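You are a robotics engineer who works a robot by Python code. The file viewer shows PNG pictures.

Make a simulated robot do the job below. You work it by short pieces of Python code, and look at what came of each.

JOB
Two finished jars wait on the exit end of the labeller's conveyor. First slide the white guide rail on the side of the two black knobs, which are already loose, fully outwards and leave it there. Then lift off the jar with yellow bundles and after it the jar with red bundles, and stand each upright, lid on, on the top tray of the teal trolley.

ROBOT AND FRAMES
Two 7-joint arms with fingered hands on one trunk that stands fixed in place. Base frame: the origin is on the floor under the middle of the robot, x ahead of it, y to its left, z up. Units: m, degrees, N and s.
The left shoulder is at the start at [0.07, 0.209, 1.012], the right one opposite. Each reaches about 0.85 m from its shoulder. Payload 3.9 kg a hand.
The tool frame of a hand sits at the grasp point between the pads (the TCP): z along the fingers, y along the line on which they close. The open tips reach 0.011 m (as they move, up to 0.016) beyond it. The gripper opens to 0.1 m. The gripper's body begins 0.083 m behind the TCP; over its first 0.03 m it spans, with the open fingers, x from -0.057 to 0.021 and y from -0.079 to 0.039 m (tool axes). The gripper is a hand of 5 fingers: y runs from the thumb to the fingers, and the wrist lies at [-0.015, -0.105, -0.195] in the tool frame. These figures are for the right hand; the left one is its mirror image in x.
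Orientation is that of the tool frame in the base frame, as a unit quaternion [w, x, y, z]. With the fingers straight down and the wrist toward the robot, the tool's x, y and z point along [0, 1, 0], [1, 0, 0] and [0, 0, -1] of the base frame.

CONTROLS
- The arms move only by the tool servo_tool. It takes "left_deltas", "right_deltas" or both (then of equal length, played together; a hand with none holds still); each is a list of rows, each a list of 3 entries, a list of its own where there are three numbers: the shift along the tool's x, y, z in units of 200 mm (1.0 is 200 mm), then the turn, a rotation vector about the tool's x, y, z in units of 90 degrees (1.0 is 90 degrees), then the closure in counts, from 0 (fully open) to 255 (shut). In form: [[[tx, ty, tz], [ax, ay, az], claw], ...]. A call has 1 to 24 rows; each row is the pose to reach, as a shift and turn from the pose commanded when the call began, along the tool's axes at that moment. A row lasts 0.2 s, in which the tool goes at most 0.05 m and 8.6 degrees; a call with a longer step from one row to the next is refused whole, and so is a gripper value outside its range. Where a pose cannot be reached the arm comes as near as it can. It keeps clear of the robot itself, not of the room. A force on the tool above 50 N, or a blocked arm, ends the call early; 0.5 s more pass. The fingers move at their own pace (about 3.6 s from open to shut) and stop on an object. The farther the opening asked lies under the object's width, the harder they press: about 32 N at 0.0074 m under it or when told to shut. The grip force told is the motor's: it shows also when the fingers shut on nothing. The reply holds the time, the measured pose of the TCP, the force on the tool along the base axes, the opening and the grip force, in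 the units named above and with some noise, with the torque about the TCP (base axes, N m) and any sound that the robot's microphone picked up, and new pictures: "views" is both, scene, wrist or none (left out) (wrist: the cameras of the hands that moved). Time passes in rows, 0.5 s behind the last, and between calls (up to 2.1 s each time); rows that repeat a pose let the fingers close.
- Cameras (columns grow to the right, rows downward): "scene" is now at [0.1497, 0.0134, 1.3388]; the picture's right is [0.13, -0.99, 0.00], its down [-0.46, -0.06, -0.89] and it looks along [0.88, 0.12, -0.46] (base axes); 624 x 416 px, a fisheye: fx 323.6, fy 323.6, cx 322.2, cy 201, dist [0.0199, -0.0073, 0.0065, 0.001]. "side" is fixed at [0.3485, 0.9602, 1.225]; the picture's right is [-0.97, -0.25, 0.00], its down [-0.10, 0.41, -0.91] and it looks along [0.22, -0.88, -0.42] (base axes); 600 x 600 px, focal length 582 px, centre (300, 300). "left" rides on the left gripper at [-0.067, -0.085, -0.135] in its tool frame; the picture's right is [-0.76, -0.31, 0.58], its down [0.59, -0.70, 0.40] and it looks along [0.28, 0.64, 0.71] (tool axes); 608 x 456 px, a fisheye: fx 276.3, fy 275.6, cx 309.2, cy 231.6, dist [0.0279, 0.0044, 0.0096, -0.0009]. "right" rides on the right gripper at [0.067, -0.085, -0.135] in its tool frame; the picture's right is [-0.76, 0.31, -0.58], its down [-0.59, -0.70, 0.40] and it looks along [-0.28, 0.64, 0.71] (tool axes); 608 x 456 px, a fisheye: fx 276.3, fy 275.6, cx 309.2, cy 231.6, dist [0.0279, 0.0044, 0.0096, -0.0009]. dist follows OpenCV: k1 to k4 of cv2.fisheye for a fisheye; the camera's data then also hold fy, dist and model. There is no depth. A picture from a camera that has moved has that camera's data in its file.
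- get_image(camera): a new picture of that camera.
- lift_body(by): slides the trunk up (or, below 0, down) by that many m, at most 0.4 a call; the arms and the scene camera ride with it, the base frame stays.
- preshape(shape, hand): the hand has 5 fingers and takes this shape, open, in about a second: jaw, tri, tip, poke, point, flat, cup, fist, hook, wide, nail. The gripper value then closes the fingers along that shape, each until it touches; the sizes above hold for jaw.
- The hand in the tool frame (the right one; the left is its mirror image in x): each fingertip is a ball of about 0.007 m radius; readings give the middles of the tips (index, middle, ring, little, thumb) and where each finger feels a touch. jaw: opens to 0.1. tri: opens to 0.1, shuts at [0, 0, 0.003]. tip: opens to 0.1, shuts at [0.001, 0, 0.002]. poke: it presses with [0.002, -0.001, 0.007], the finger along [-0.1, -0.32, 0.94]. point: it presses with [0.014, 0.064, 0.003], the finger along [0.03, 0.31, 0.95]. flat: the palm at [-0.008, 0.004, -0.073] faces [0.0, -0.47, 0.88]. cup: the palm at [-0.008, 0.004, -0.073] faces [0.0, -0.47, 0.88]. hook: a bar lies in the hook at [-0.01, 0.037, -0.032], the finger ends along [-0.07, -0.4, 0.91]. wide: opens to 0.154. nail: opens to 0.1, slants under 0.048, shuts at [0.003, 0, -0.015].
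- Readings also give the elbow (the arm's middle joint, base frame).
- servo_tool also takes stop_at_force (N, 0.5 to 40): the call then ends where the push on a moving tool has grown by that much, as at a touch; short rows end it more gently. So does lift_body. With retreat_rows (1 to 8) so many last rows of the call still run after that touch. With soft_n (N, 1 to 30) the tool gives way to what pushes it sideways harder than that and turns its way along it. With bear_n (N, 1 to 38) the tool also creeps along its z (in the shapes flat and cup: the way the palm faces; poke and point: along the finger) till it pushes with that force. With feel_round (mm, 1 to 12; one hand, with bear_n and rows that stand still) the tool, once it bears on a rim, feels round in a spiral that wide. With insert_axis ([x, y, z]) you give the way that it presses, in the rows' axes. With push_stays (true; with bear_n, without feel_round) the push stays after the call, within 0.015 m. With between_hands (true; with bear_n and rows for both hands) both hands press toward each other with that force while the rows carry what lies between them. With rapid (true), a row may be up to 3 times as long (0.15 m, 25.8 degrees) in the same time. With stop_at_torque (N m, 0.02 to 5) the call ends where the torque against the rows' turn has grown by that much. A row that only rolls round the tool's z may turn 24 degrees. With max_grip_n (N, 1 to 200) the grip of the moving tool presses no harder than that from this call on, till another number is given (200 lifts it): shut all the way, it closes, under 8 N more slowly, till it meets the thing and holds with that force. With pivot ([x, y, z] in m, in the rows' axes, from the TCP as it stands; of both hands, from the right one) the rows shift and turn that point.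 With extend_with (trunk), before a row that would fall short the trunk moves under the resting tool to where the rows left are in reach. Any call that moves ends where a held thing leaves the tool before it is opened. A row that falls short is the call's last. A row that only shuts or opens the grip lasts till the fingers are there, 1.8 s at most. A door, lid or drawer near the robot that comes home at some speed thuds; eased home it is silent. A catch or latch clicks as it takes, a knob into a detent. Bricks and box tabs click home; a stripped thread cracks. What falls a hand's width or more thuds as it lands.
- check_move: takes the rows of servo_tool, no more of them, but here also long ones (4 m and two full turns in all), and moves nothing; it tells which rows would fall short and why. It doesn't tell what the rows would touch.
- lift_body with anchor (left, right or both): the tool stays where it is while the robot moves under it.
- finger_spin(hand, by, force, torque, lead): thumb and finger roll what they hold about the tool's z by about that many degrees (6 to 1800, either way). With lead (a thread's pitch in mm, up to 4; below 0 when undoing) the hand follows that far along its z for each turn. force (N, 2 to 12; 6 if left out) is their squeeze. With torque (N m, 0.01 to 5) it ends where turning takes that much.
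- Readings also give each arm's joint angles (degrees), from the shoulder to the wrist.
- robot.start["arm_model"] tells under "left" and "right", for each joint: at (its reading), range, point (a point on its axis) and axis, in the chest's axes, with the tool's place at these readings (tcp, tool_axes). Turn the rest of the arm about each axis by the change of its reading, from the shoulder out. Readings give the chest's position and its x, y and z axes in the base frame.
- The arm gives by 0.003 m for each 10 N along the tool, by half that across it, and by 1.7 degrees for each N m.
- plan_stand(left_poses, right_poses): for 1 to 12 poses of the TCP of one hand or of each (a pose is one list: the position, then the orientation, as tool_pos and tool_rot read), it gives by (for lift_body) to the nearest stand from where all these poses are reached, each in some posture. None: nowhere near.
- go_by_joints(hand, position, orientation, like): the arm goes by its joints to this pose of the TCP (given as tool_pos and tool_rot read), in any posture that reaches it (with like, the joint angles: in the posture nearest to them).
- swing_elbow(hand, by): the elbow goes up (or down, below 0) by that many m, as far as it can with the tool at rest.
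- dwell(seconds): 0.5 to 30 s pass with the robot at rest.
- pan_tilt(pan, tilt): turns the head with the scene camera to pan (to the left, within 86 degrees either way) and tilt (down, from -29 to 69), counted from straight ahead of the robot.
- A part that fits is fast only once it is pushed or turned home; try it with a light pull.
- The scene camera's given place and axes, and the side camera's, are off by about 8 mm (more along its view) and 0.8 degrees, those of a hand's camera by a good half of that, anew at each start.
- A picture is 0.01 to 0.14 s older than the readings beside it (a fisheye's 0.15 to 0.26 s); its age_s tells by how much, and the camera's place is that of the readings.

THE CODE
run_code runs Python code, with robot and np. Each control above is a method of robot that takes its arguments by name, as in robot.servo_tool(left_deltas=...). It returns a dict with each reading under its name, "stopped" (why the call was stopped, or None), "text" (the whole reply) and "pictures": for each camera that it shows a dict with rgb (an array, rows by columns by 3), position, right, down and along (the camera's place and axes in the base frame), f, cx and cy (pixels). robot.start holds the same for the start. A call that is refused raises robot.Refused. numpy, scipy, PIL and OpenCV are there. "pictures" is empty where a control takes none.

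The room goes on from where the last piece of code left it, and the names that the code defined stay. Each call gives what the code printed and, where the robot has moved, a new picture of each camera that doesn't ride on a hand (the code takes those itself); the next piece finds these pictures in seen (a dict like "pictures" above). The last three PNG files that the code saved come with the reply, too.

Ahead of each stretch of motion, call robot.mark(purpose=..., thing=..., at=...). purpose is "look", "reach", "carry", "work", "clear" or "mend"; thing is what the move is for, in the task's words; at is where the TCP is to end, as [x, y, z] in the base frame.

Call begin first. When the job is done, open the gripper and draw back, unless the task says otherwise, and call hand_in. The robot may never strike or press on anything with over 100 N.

Request:
begin()

```text
The code runs in /workdir/runs/start0.
t: 0.0
left_tool_pos: [0.3788, 0.4643, 1.1279]
left_tool_rot: [0.0, 0.513, 0.858, 0.0]
left_contact_force: [-1.0, -0.2, 0.0]
left_moment: [-0.01, -0.05, 0.02]
left_width: 0.0998
left_grasp_force: 0.0
left_shape: jaw
left_fingertips: [[-0.0064, 0.0549, -0.0007], [0.0107, 0.0568, 0.0043], [0.0276, 0.0581, 0.0004], [0.0428, 0.0544, -0.0205], [0.0004, -0.0578, 0.0026]]
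left_joint angles: [169.6, 87.1, 65.9, 103.8, 15.8, 153.2, 149.6]
left_elbow: [0.0882, 0.4949, 1.0497]
right_tool_pos: [0.5993, -0.0009, 1.0557]
right_tool_rot: [0.0, 0.514, 0.858, 0.0]
right_contact_force: [-0.2, 0.2, 0.5]
right_moment: [-0.02, -0.04, -0.01]
right_width: 0.0999
right_grasp_force: 0.0
right_shape: jaw
right_fingertips: [[0.0066, 0.0548, 0.0002], [-0.0116, 0.0567, 0.0048], [-0.0281, 0.0569, -0.0006], [-0.0428, 0.0533, -0.0209], [0.0004, -0.0578, 0.0028]]
right_joint angles: [158.5, -1.0, 23.2, 78.0, 10.7, -52.5, 6.8]
right_elbow: [0.2003, -0.1924, 1.2701]
trunk travel left (down, up): [-0.653, 0.187]
chest position: [-0.0009, 0.0004, 1.0109]
chest axes: [[1.0, 0.0, 0.0], [0.0, 1.0, 0.0], [0.0, 0.0, 1.0]]
head pan, tilt: [7.6, 27.5]
at 0 s; pictures: scene, side
```

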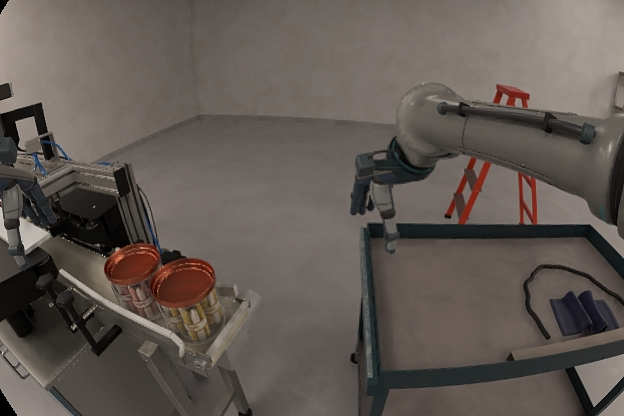

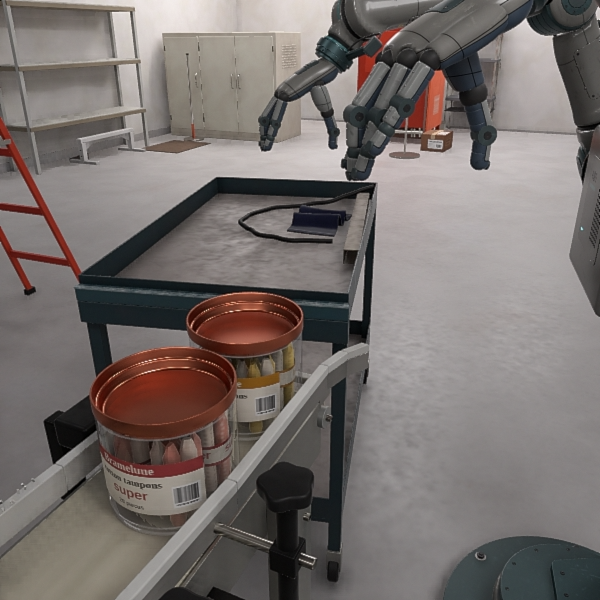

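```python
import json
from PIL import Image
s=robot.start
for k,v in s.items():
    if k not in('pictures','text'): print(k,v)
for k,v in s['pictures'].items(): print(k,{a:b for a,b in v.items() if a!='rgb'})
P0={}
for c in ['scene','side','left','right']:
    r=robot.get_image(camera=c)
    P0[c]=r['pictures'][c]
    print(c,{a:b for a,b in P0[c].items() if a!='rgb'})
def save(p,name,sc=2,box=None):
    im=Image.fromarray(np.asarray(p['rgb'] if isinstance(p,dict) else p).astype('uint8'))
    if box: im=im.crop(box)
    im=im.resize((int(im.width*sc),int(im.height*sc)),Image.LANCZOS); im.save(name)
save(P0['scene'],'scene.png',2.5);save(P0['left'],'left.png');save(P0['right'],'right.png')
```

```text
stopped None
t 0.0
left_tool_pos [0.3788, 0.4643, 1.1279]
left_tool_rot [0.0, 0.513, 0.858, 0.0]
left_contact_force [-1.0, -0.2, 0.0]
left_moment [-0.01, -0.05, 0.02]
left_width 0.0998
left_grasp_force 0.0
left_shape jaw
left_fingertips [[-0.0064, 0.0549, -0.0007], [0.0107, 0.0568, 0.0043], [0.0276, 0.0581, 0.0004], [0.0428, 0.0544, -0.0205], [0.0004, -0.0578, 0.0026]]
left_joint angles [169.6, 87.1, 65.9, 103.8, 15.8, 153.2, 149.6]
left_elbow [0.0882, 0.4949, 1.0497]
right_tool_pos [0.5993, -0.0009, 1.0557]
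right_tool_rot [0.0, 0.514, 0.858, 0.0]
right_contact_force [-0.2, 0.2, 0.5]
right_moment [-0.02, -0.04, -0.01]
right_width 0.0999
right_grasp_force 0.0
right_shape jaw
right_fingertips [[0.0066, 0.0548, 0.0002], [-0.0116, 0.0567, 0.0048], [-0.0281, 0.0569, -0.0006], [-0.0428, 0.0533, -0.0209], [0.0004, -0.0578, 0.0028]]
right_joint angles [158.5, -1.0, 23.2, 78.0, 10.7, -52.5, 6.8]
right_elbow [0.2003, -0.1924, 1.2701]
trunk travel left (down, up) [-0.653, 0.187]
chest position [-0.0009, 0.0004, 1.0109]
chest axes [[1.0, 0.0, 0.0], [0.0, 1.0, 0.0], [0.0, 0.0, 1.0]]
head pan, tilt [7.6, 27.5]
arm_model {'left': {'at': [169.6, 87.12, 65.91, 103.85, 15.78, 153.17, 149.58], 'range': [[-66.0, 170.0], [-23.0, 147.0], [-147.0, 147.0], [2.0, 144.0], [-164.0, 164.0], [-164.0, 164.0], [-172.0, 172.0]], 'point': [[0.07, 0.1395, 0.0], [0.07, 0.2087, 0.0], [0.0708, 0.2951, 0.0043], [0.0894, 0.4951, 0.0387], [0.1527, 0.493, 0.1308], [0.2781, 0.428, 0.3112], [0.3073, 0.4437, 0.2673]], 'axis': [[0.0, -1.0, 0.0], [-0.9836, 0.0, 0.1806], [-0.0091, -0.9987, -0.0495], [0.8243, 0.0205, -0.5657], [-0.5474, 0.2836, -0.7873], [-0.9267, 0.3506, 0.1353], [-0.5306, -0.2841, 0.7986]], 'slides': [False, False, False, False, False, False, False], 'tcp': [0.3779, 0.4645, 0.1162], 'tool_axes': [[-0.4724, 0.8814, -0.0003], [0.8814, 0.4724, 0.0], [0.0002, -0.0003, -1.0]]}, 'right': {'at': [158.52, -1.02, 23.15, 77.96, 10.66, -52.5, 6.75], 'range': [[-66.0, 170.0], [-23.0, 147.0], [-147.0, 147.0], [2.0, 144.0], [-164.0, 164.0], [-164.0, 164.0], [-172.0, 172.0]], 'point': [[0.07, -0.1395, 0.0], [0.07, -0.2088, 0.0], [0.1016, -0.2072, 0.0804], [0.2008, -0.1919, 0.2579], [0.3043, -0.152, 0.2717], [0.5129, -0.0631, 0.2393], [0.5421, -0.0475, 0.1954]], 'axis': [[0.0, -1.0, 0.0], [0.9305, 0.0, -0.3662], [0.3662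, 0.0179, 0.9304], [-0.3718, 0.9193, 0.1287], [0.9106, 0.3882, -0.1417], [0.743, -0.5779, -0.3376], [0.5308, 0.2836, -0.7987]], 'slides': [False, False, False, False, False, False, False], 'tcp': [0.5986, -0.0003, 0.0443], 'tool_axes': [[-0.472, 0.8816, -0.0007], [0.8816, 0.472, 0.0], [0.0003, -0.0006, -1.0]]}}
scene {'position': array([0.1497, 0.0134, 1.3388]), 'right': array([ 0.1328, -0.9911,  0.    ]), 'down': array([-0.4584, -0.0614, -0.8866]), 'along': array([ 0.8788,  0.1177, -0.4625]), 'f': 323.6, 'cx': 322.2, 'cy': 201.0, 'fy': 323.6, 'dist': array([ 0.0199, -0.0073,  0.0065,  0.001 ]), 'model': 'fisheye', 'age_s': 0.195}
right {'position': array([0.4927, 0.0171, 1.192 ]), 'right': array([ 0.6278, -0.5214,  0.578 ]), 'down': array([-0.3414, -0.8517, -0.3974]), 'along': array([ 0.6995,  0.0521, -0.7127]), 'f': 276.3, 'cx': 309.2, 'cy': 231.6, 'fy': 275.6, 'dist': array([ 0.0279,  0.0044,  0.0096, -0.0009]), 'model': 'fisheye', 'age_s': 0.229}
left {'position': array([0.3329, 0.3684, 1.2629]), 'right': array([ 0.0865, -0.8128, -0.5761]), 'down': array([-0.8978,  0.187 , -0.3986]), 'along': array([ 0.4317,  0.5517, -0.7136]), 'f': 276.3, 'cx': 309.2, 'cy': 231.6, 'fy': 275.6, 'dist': array([ 0.0279,  0.0044,  0.0096, -0.0009]), 'model': 'fisheye', 'age_s': 0.207}
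side {'position': array([0.3485, 0.9602, 1.225 ]), 'right': array([-0.9689, -0.2473,  0.    ]), 'down': array([-0.1041,  0.4077, -0.9072]), 'along': array([ 0.2244, -0.879 , -0.4208]), 'f': 581.6, 'cx': 300.0, 'cy': 300.0, 'age_s': 0.092}
scene {'position': array([0.1497, 0.0134, 1.3388]), 'right': array([ 0.1328, -0.9911,  0.    ]), 'down': array([-0.4584, -0.0614, -0.8866]), 'along': array([ 0.8788,  0.1177, -0.4625]), 'f': 323.6, 'cx': 322.2, 'cy': 201.0, 'fy': 323.6, 'dist': array([ 0.0199, -0.0073,  0.0065,  0.001 ]), 'model': 'fisheye', 'age_s': 0.195}
side {'position': array([0.3485, 0.9602, 1.225 ]), 'right': array([-0.9689, -0.2473,  0.    ]), 'down': array([-0.1041,  0.4077, -0.9072]), 'along': array([ 0.2244, -0.879 , -0.4208]), 'f': 581.6, 'cx': 300.0, 'cy': 300.0, 'age_s': 0.092}
left {'position': array([0.3329, 0.3684, 1.2629]), 'right': array([ 0.0865, -0.8128, -0.5761]), 'down': array([-0.8978,  0.187 , -0.3986]), 'along': array([ 0.4317,  0.5517, -0.7136]), 'f': 276.3, 'cx': 309.2, 'cy': 231.6, 'fy': 275.6, 'dist': array([ 0.0279,  0.0044,  0.0096, -0.0009]), 'model': 'fisheye', 'age_s': 0.207}
right {'position': array([0.4927, 0.0171, 1.192 ]), 'right': array([ 0.6278, -0.5214,  0.578 ]), 'down': array([-0.3414, -0.8517, -0.3974]), 'along': array([ 0.6995,  0.0521, -0.7127]), 'f': 276.3, 'cx': 309.2, 'cy': 231.6, 'fy': 275.6, 'dist': array([ 0.0279,  0.0044,  0.0096, -0.0009]), 'model': 'fisheye', 'age_s': 0.229}
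at 0 s; pictures: scene.png, left.png, right.png
```

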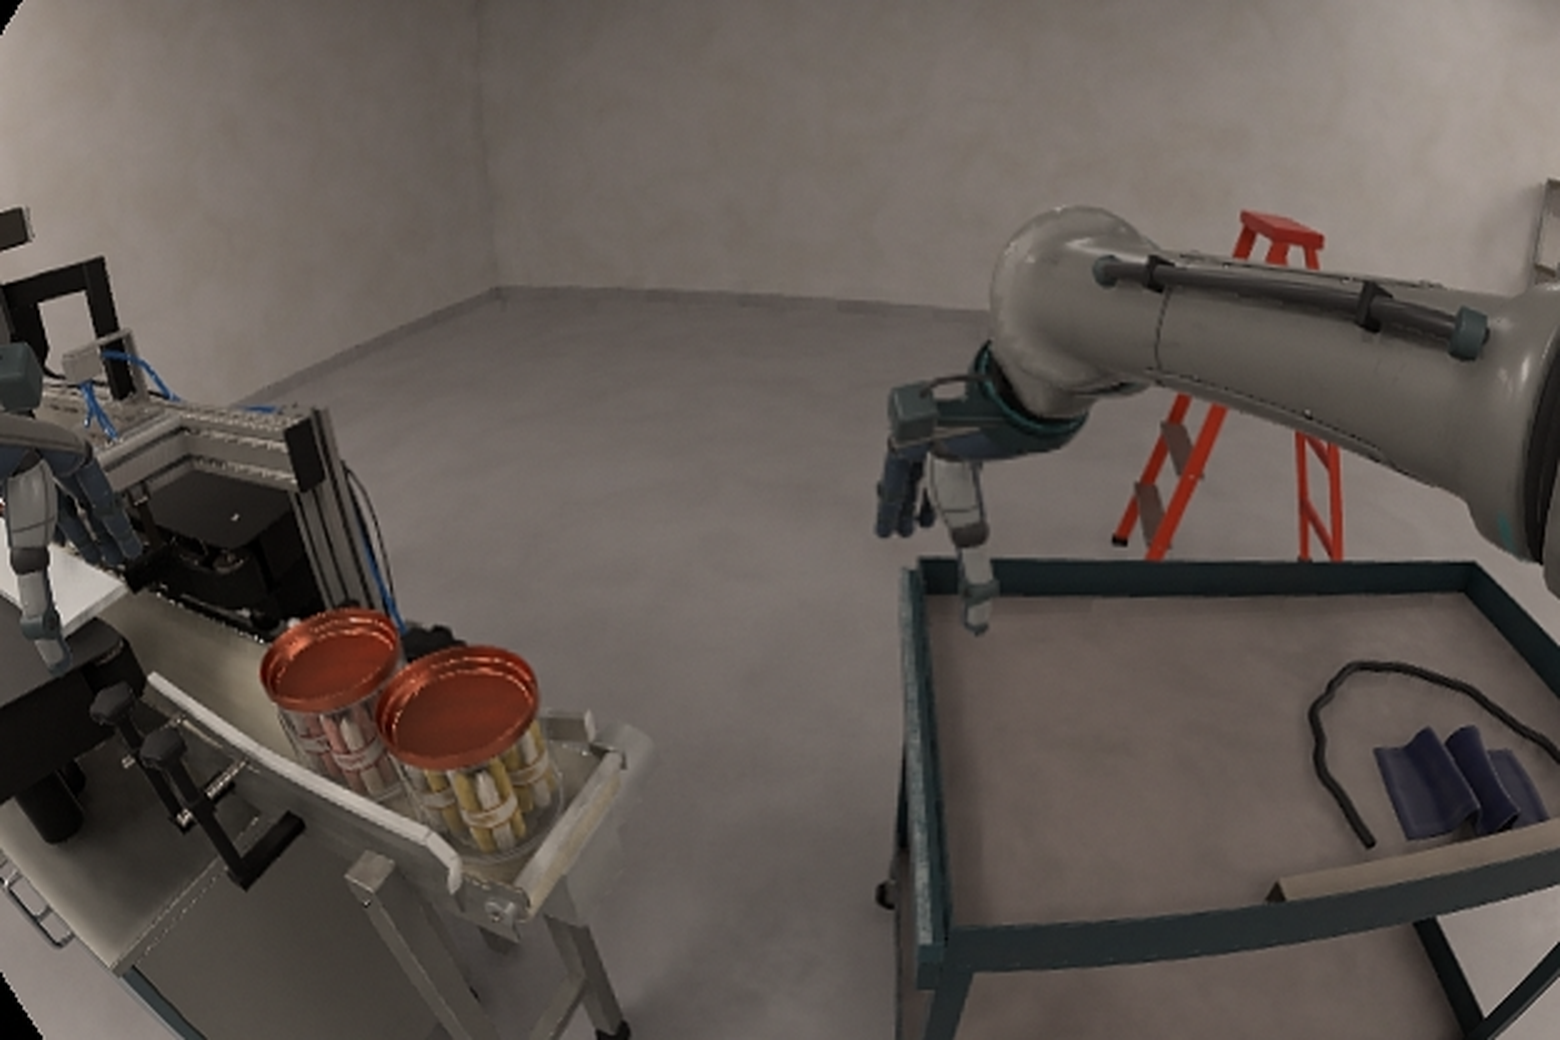

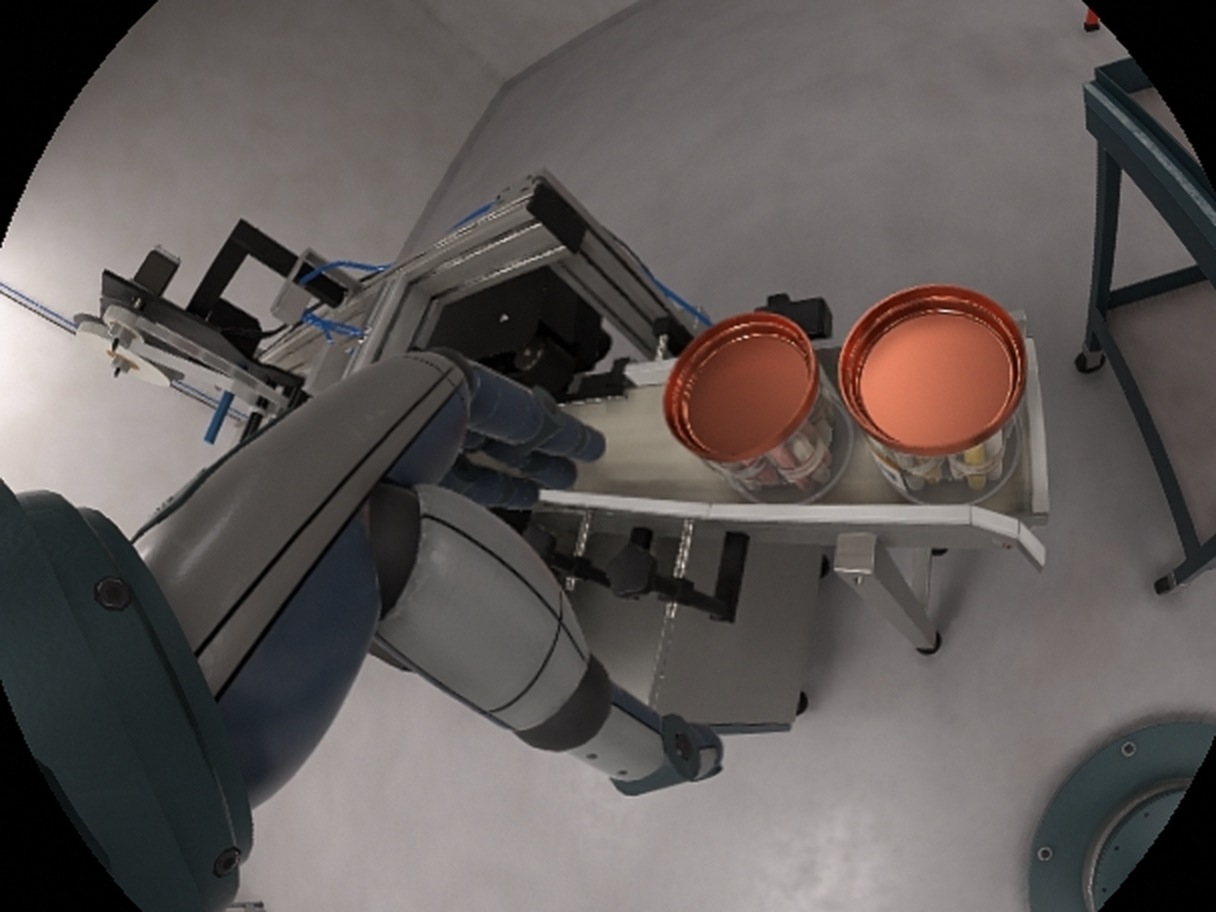

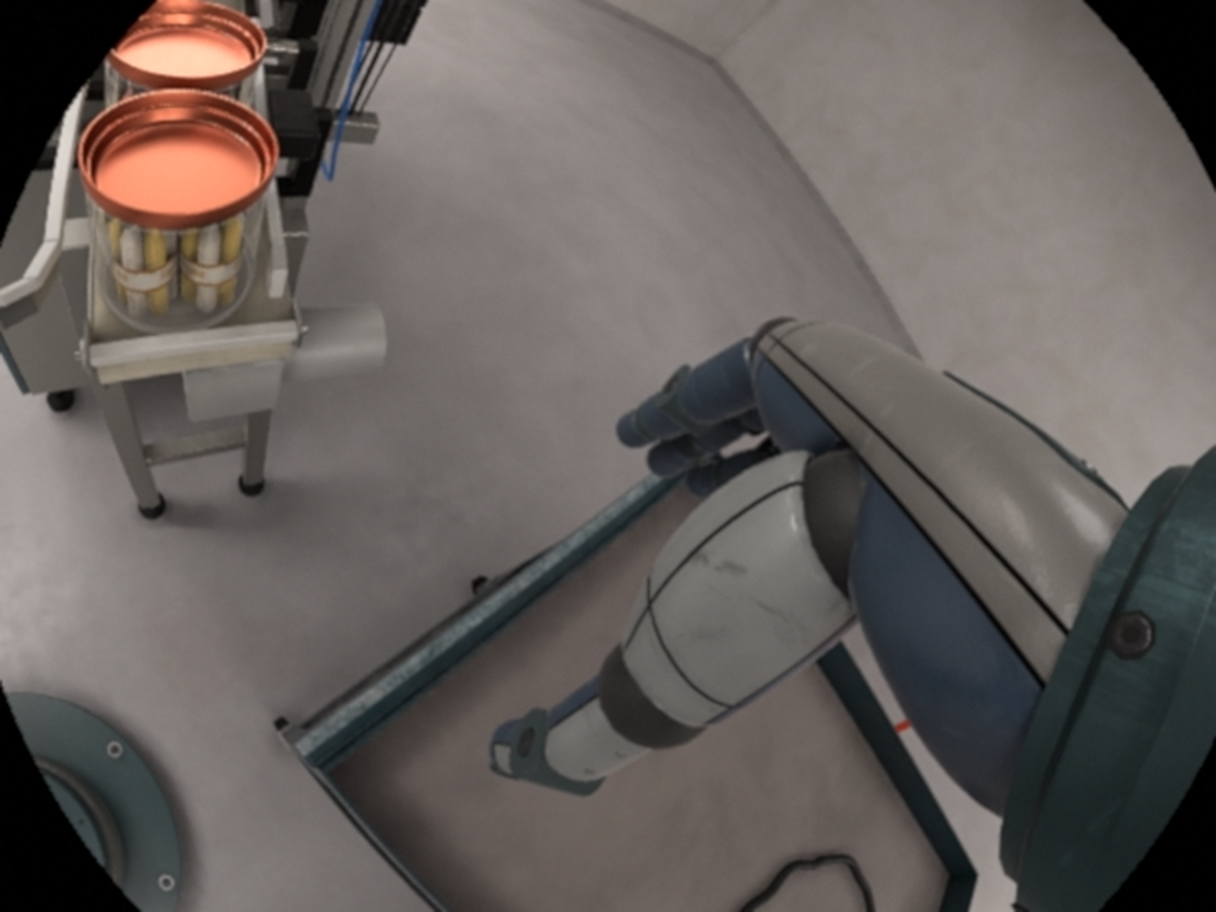

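```python
import cv2
from PIL import ImageDraw
from scipy.spatial.transform import Rotation as Rot
from scipy.optimize import least_squares
def ray(p,u,v):
    fy=p.get('fy',p['f'])
    x=(u-p['cx'])/p['f']; y=(v-p['cy'])/fy
    if p.get('model')=='fisheye':
        td=np.hypot(x,y); k=p['dist']; t=td
        for _ in range(20):
            f=t*(1+k[0]*t**2+k[1]*t**4+k[2]*t**6+k[3]*t**8)-td
            df=1+3*k[0]*t**2+5*k[1]*t**4+7*k[2]*t**6+9*k[3]*t**8
            t-=f/df
        d=np.array([np.sin(t)*x/td,np.sin(t)*y/td,np.cos(t)]) if td>1e-9 else np.array([0,0,1.])
    else: d=np.array([x,y,1.])
    d=d[0]*p['right']+d[1]*p['down']+d[2]*p['along']
    return d/np.linalg.norm(d)
def proj(p,X):
    X=np.atleast_2d(X)-p['position']
    x=X@p['right'];y=X@p['down'];z=X@p['along']
    fy=p.get('fy',p['f'])
    if p.get('model')=='fisheye':
        r=np.hypot(x,y);t=np.arctan2(r,z);k=p['dist']
        td=t*(1+k[0]*t**2+k[1]*t**4+k[2]*t**6+k[3]*t**8)
        return np.c_[p['cx']+p['f']*td*x/r,p['cy']+fy*td*y/r]
    return np.c_[p['cx']+p['f']*x/z,p['cy']+fy*y/z]
def tri(obs):
    A=np.zeros((3,3));b=np.zeros(3)
    for p,u,v in obs:
        d=ray(p,u,v);M=np.eye(3)-np.outer(d,d);A+=M;b+=M@p['position']
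    X=np.linalg.solve(A,b)
    return X,[np.round(proj(p,X)[0]-[u,v],1) for p,u,v in obs]
def onz(p,u,v,z):
    d=ray(p,u,v);return p['position']+d*(z-p['position'][2])/d[2]
def zoom(p,name,box,sc=5,pts=None,lines=None,grid=20,gamma=1.0):
    a=np.asarray(p['rgb']).astype(float)
    a=(255*(a/255)**gamma).astype('uint8')
    im=Image.fromarray(a).crop(box)
    im=im.resize((int(im.width*sc),int(im.height*sc)),Image.BICUBIC)
    d=ImageDraw.Draw(im)
    T=lambda u,v:((u+.5-box[0])*sc,(v+.5-box[1])*sc)
    if grid:
        for u in range(-(-box[0]//grid)*grid,box[2],grid):
            d.text((T(u,0)[0]+2,2),str(u),fill=(0,255,255))
            for v in range(-(-box[1]//grid)*grid,box[3],grid):
                x,y=T(u,v);d.line([x-3,y,x+3,y],fill=(0,255,255));d.line([x,y-3,x,y+3],fill=(0,255,255))
        for v in range(-(-box[1]//grid)*grid,box[3],grid): d.text((2,T(0,v)[1]+2),str(v),fill=(0,255,255))
    if pts is not None:
        for u,v in proj(p,pts):
            x,y=T(u,v);d.ellipse([x-2,y-2,x+2,y+2],fill=(0,255,0))
    if lines is not None:
        for L in lines:
            d.line([T(u,v) for u,v in proj(p,L)],fill=(0,255,0))
    im.save(name)
np.set_printoptions(precision=4,suppress=True)
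zoom(P0['left'],'a.png',(250,130,540,330),5,gamma=.8)
zoom(P0['scene'],'b.png',(20,220,280,400),5.5,gamma=.7)
zoom(P0['side'],'c.png',(0,270,400,600),3.5,gamma=.8)
```

```text
at 0 s; pictures: a.png, b.png, c.png
```

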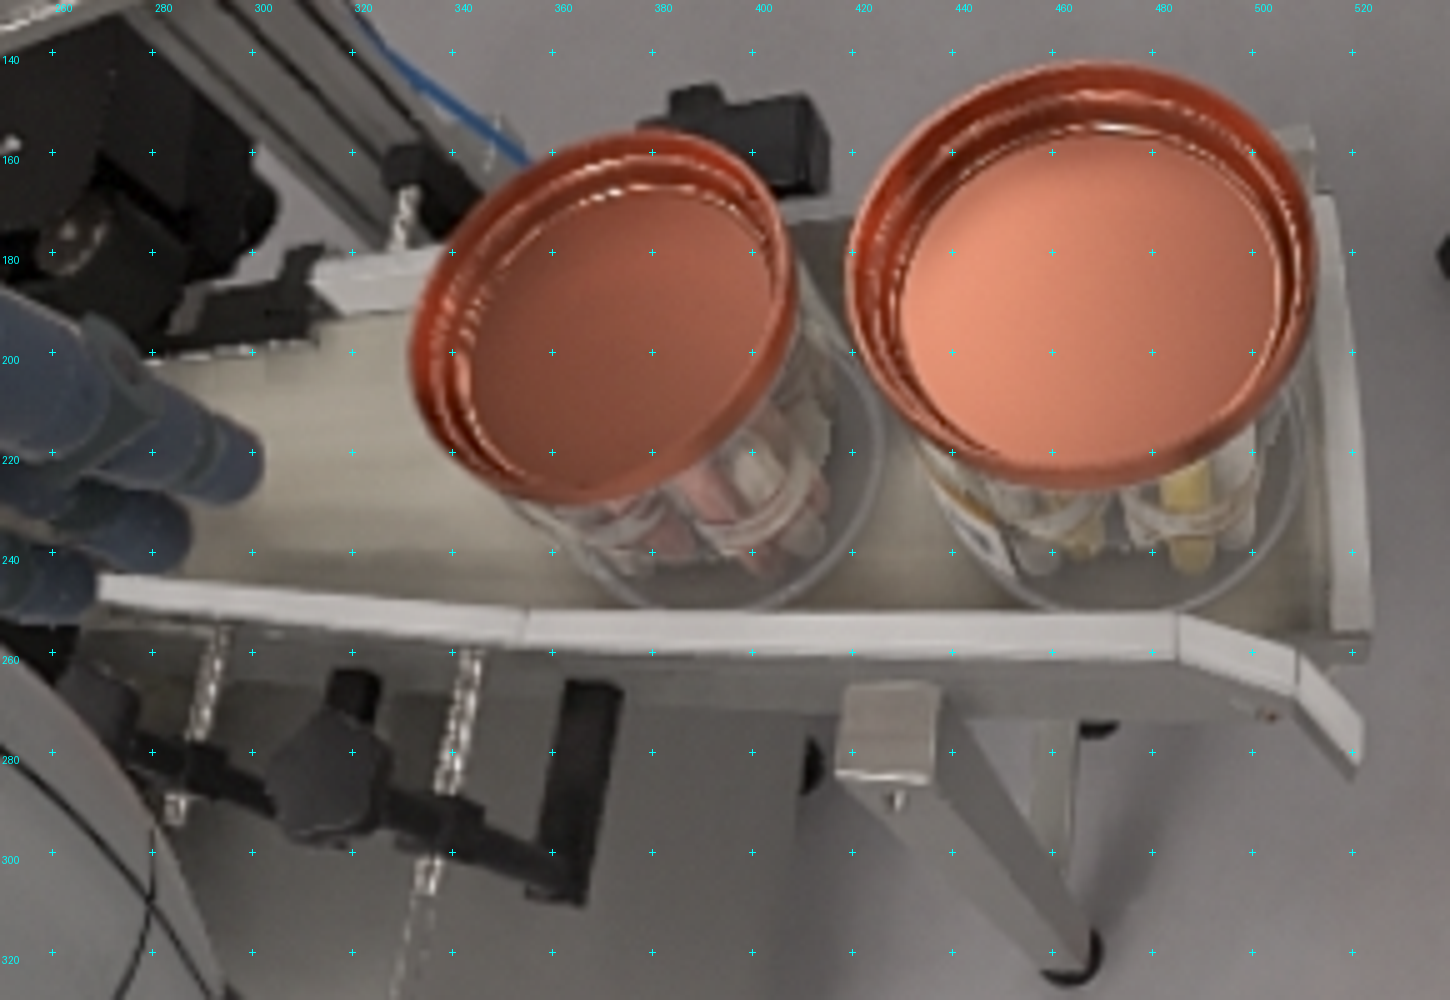

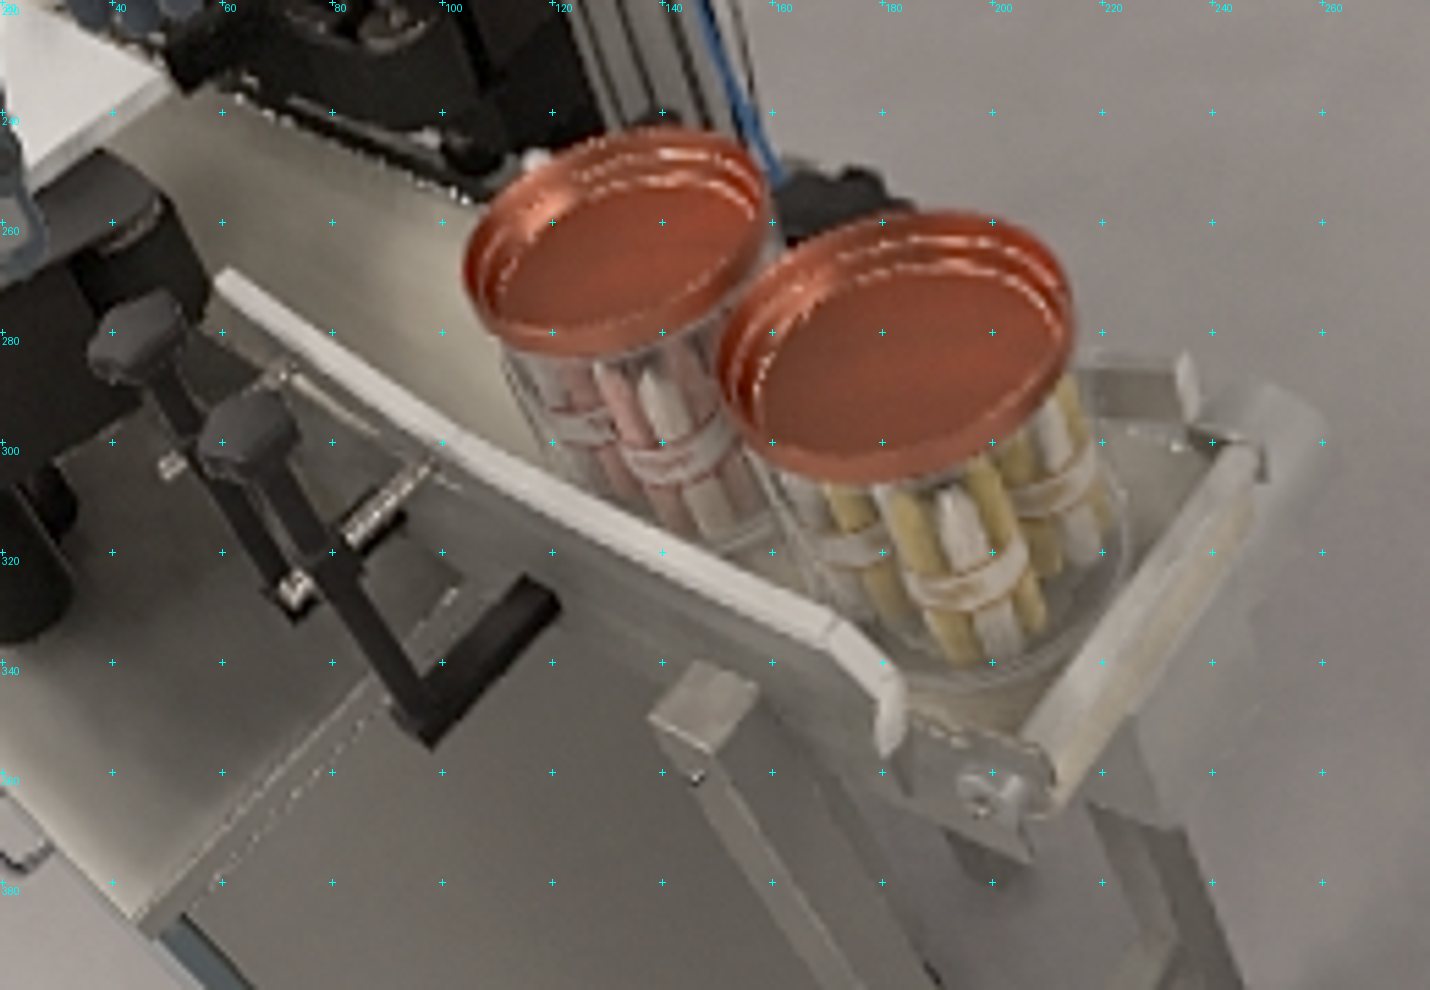

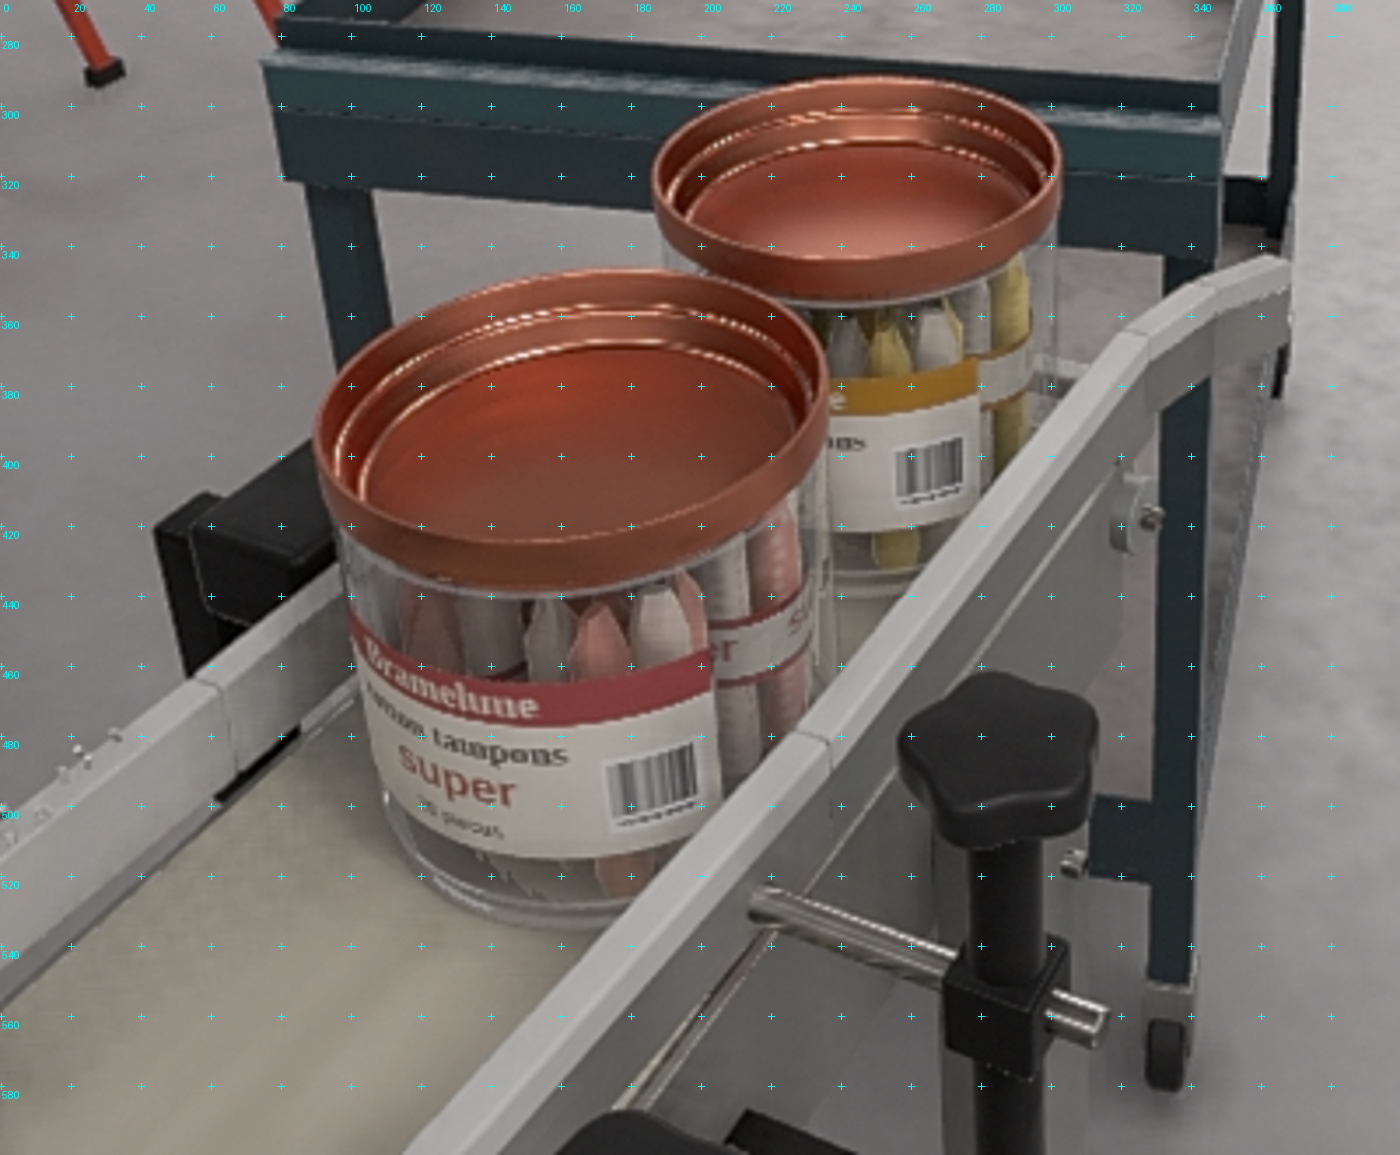

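```python
zoom(P0['right'],'a.png',(0,0,220,270),5,gamma=.8)
zoom(P0['scene'],'b.png',(330,200,624,416),5,gamma=.7)
zoom(P0['side'],'c.png',(60,160,400,370),4.5,gamma=.8)
```

```text
at 0 s; pictures: a.png, b.png, c.png
```

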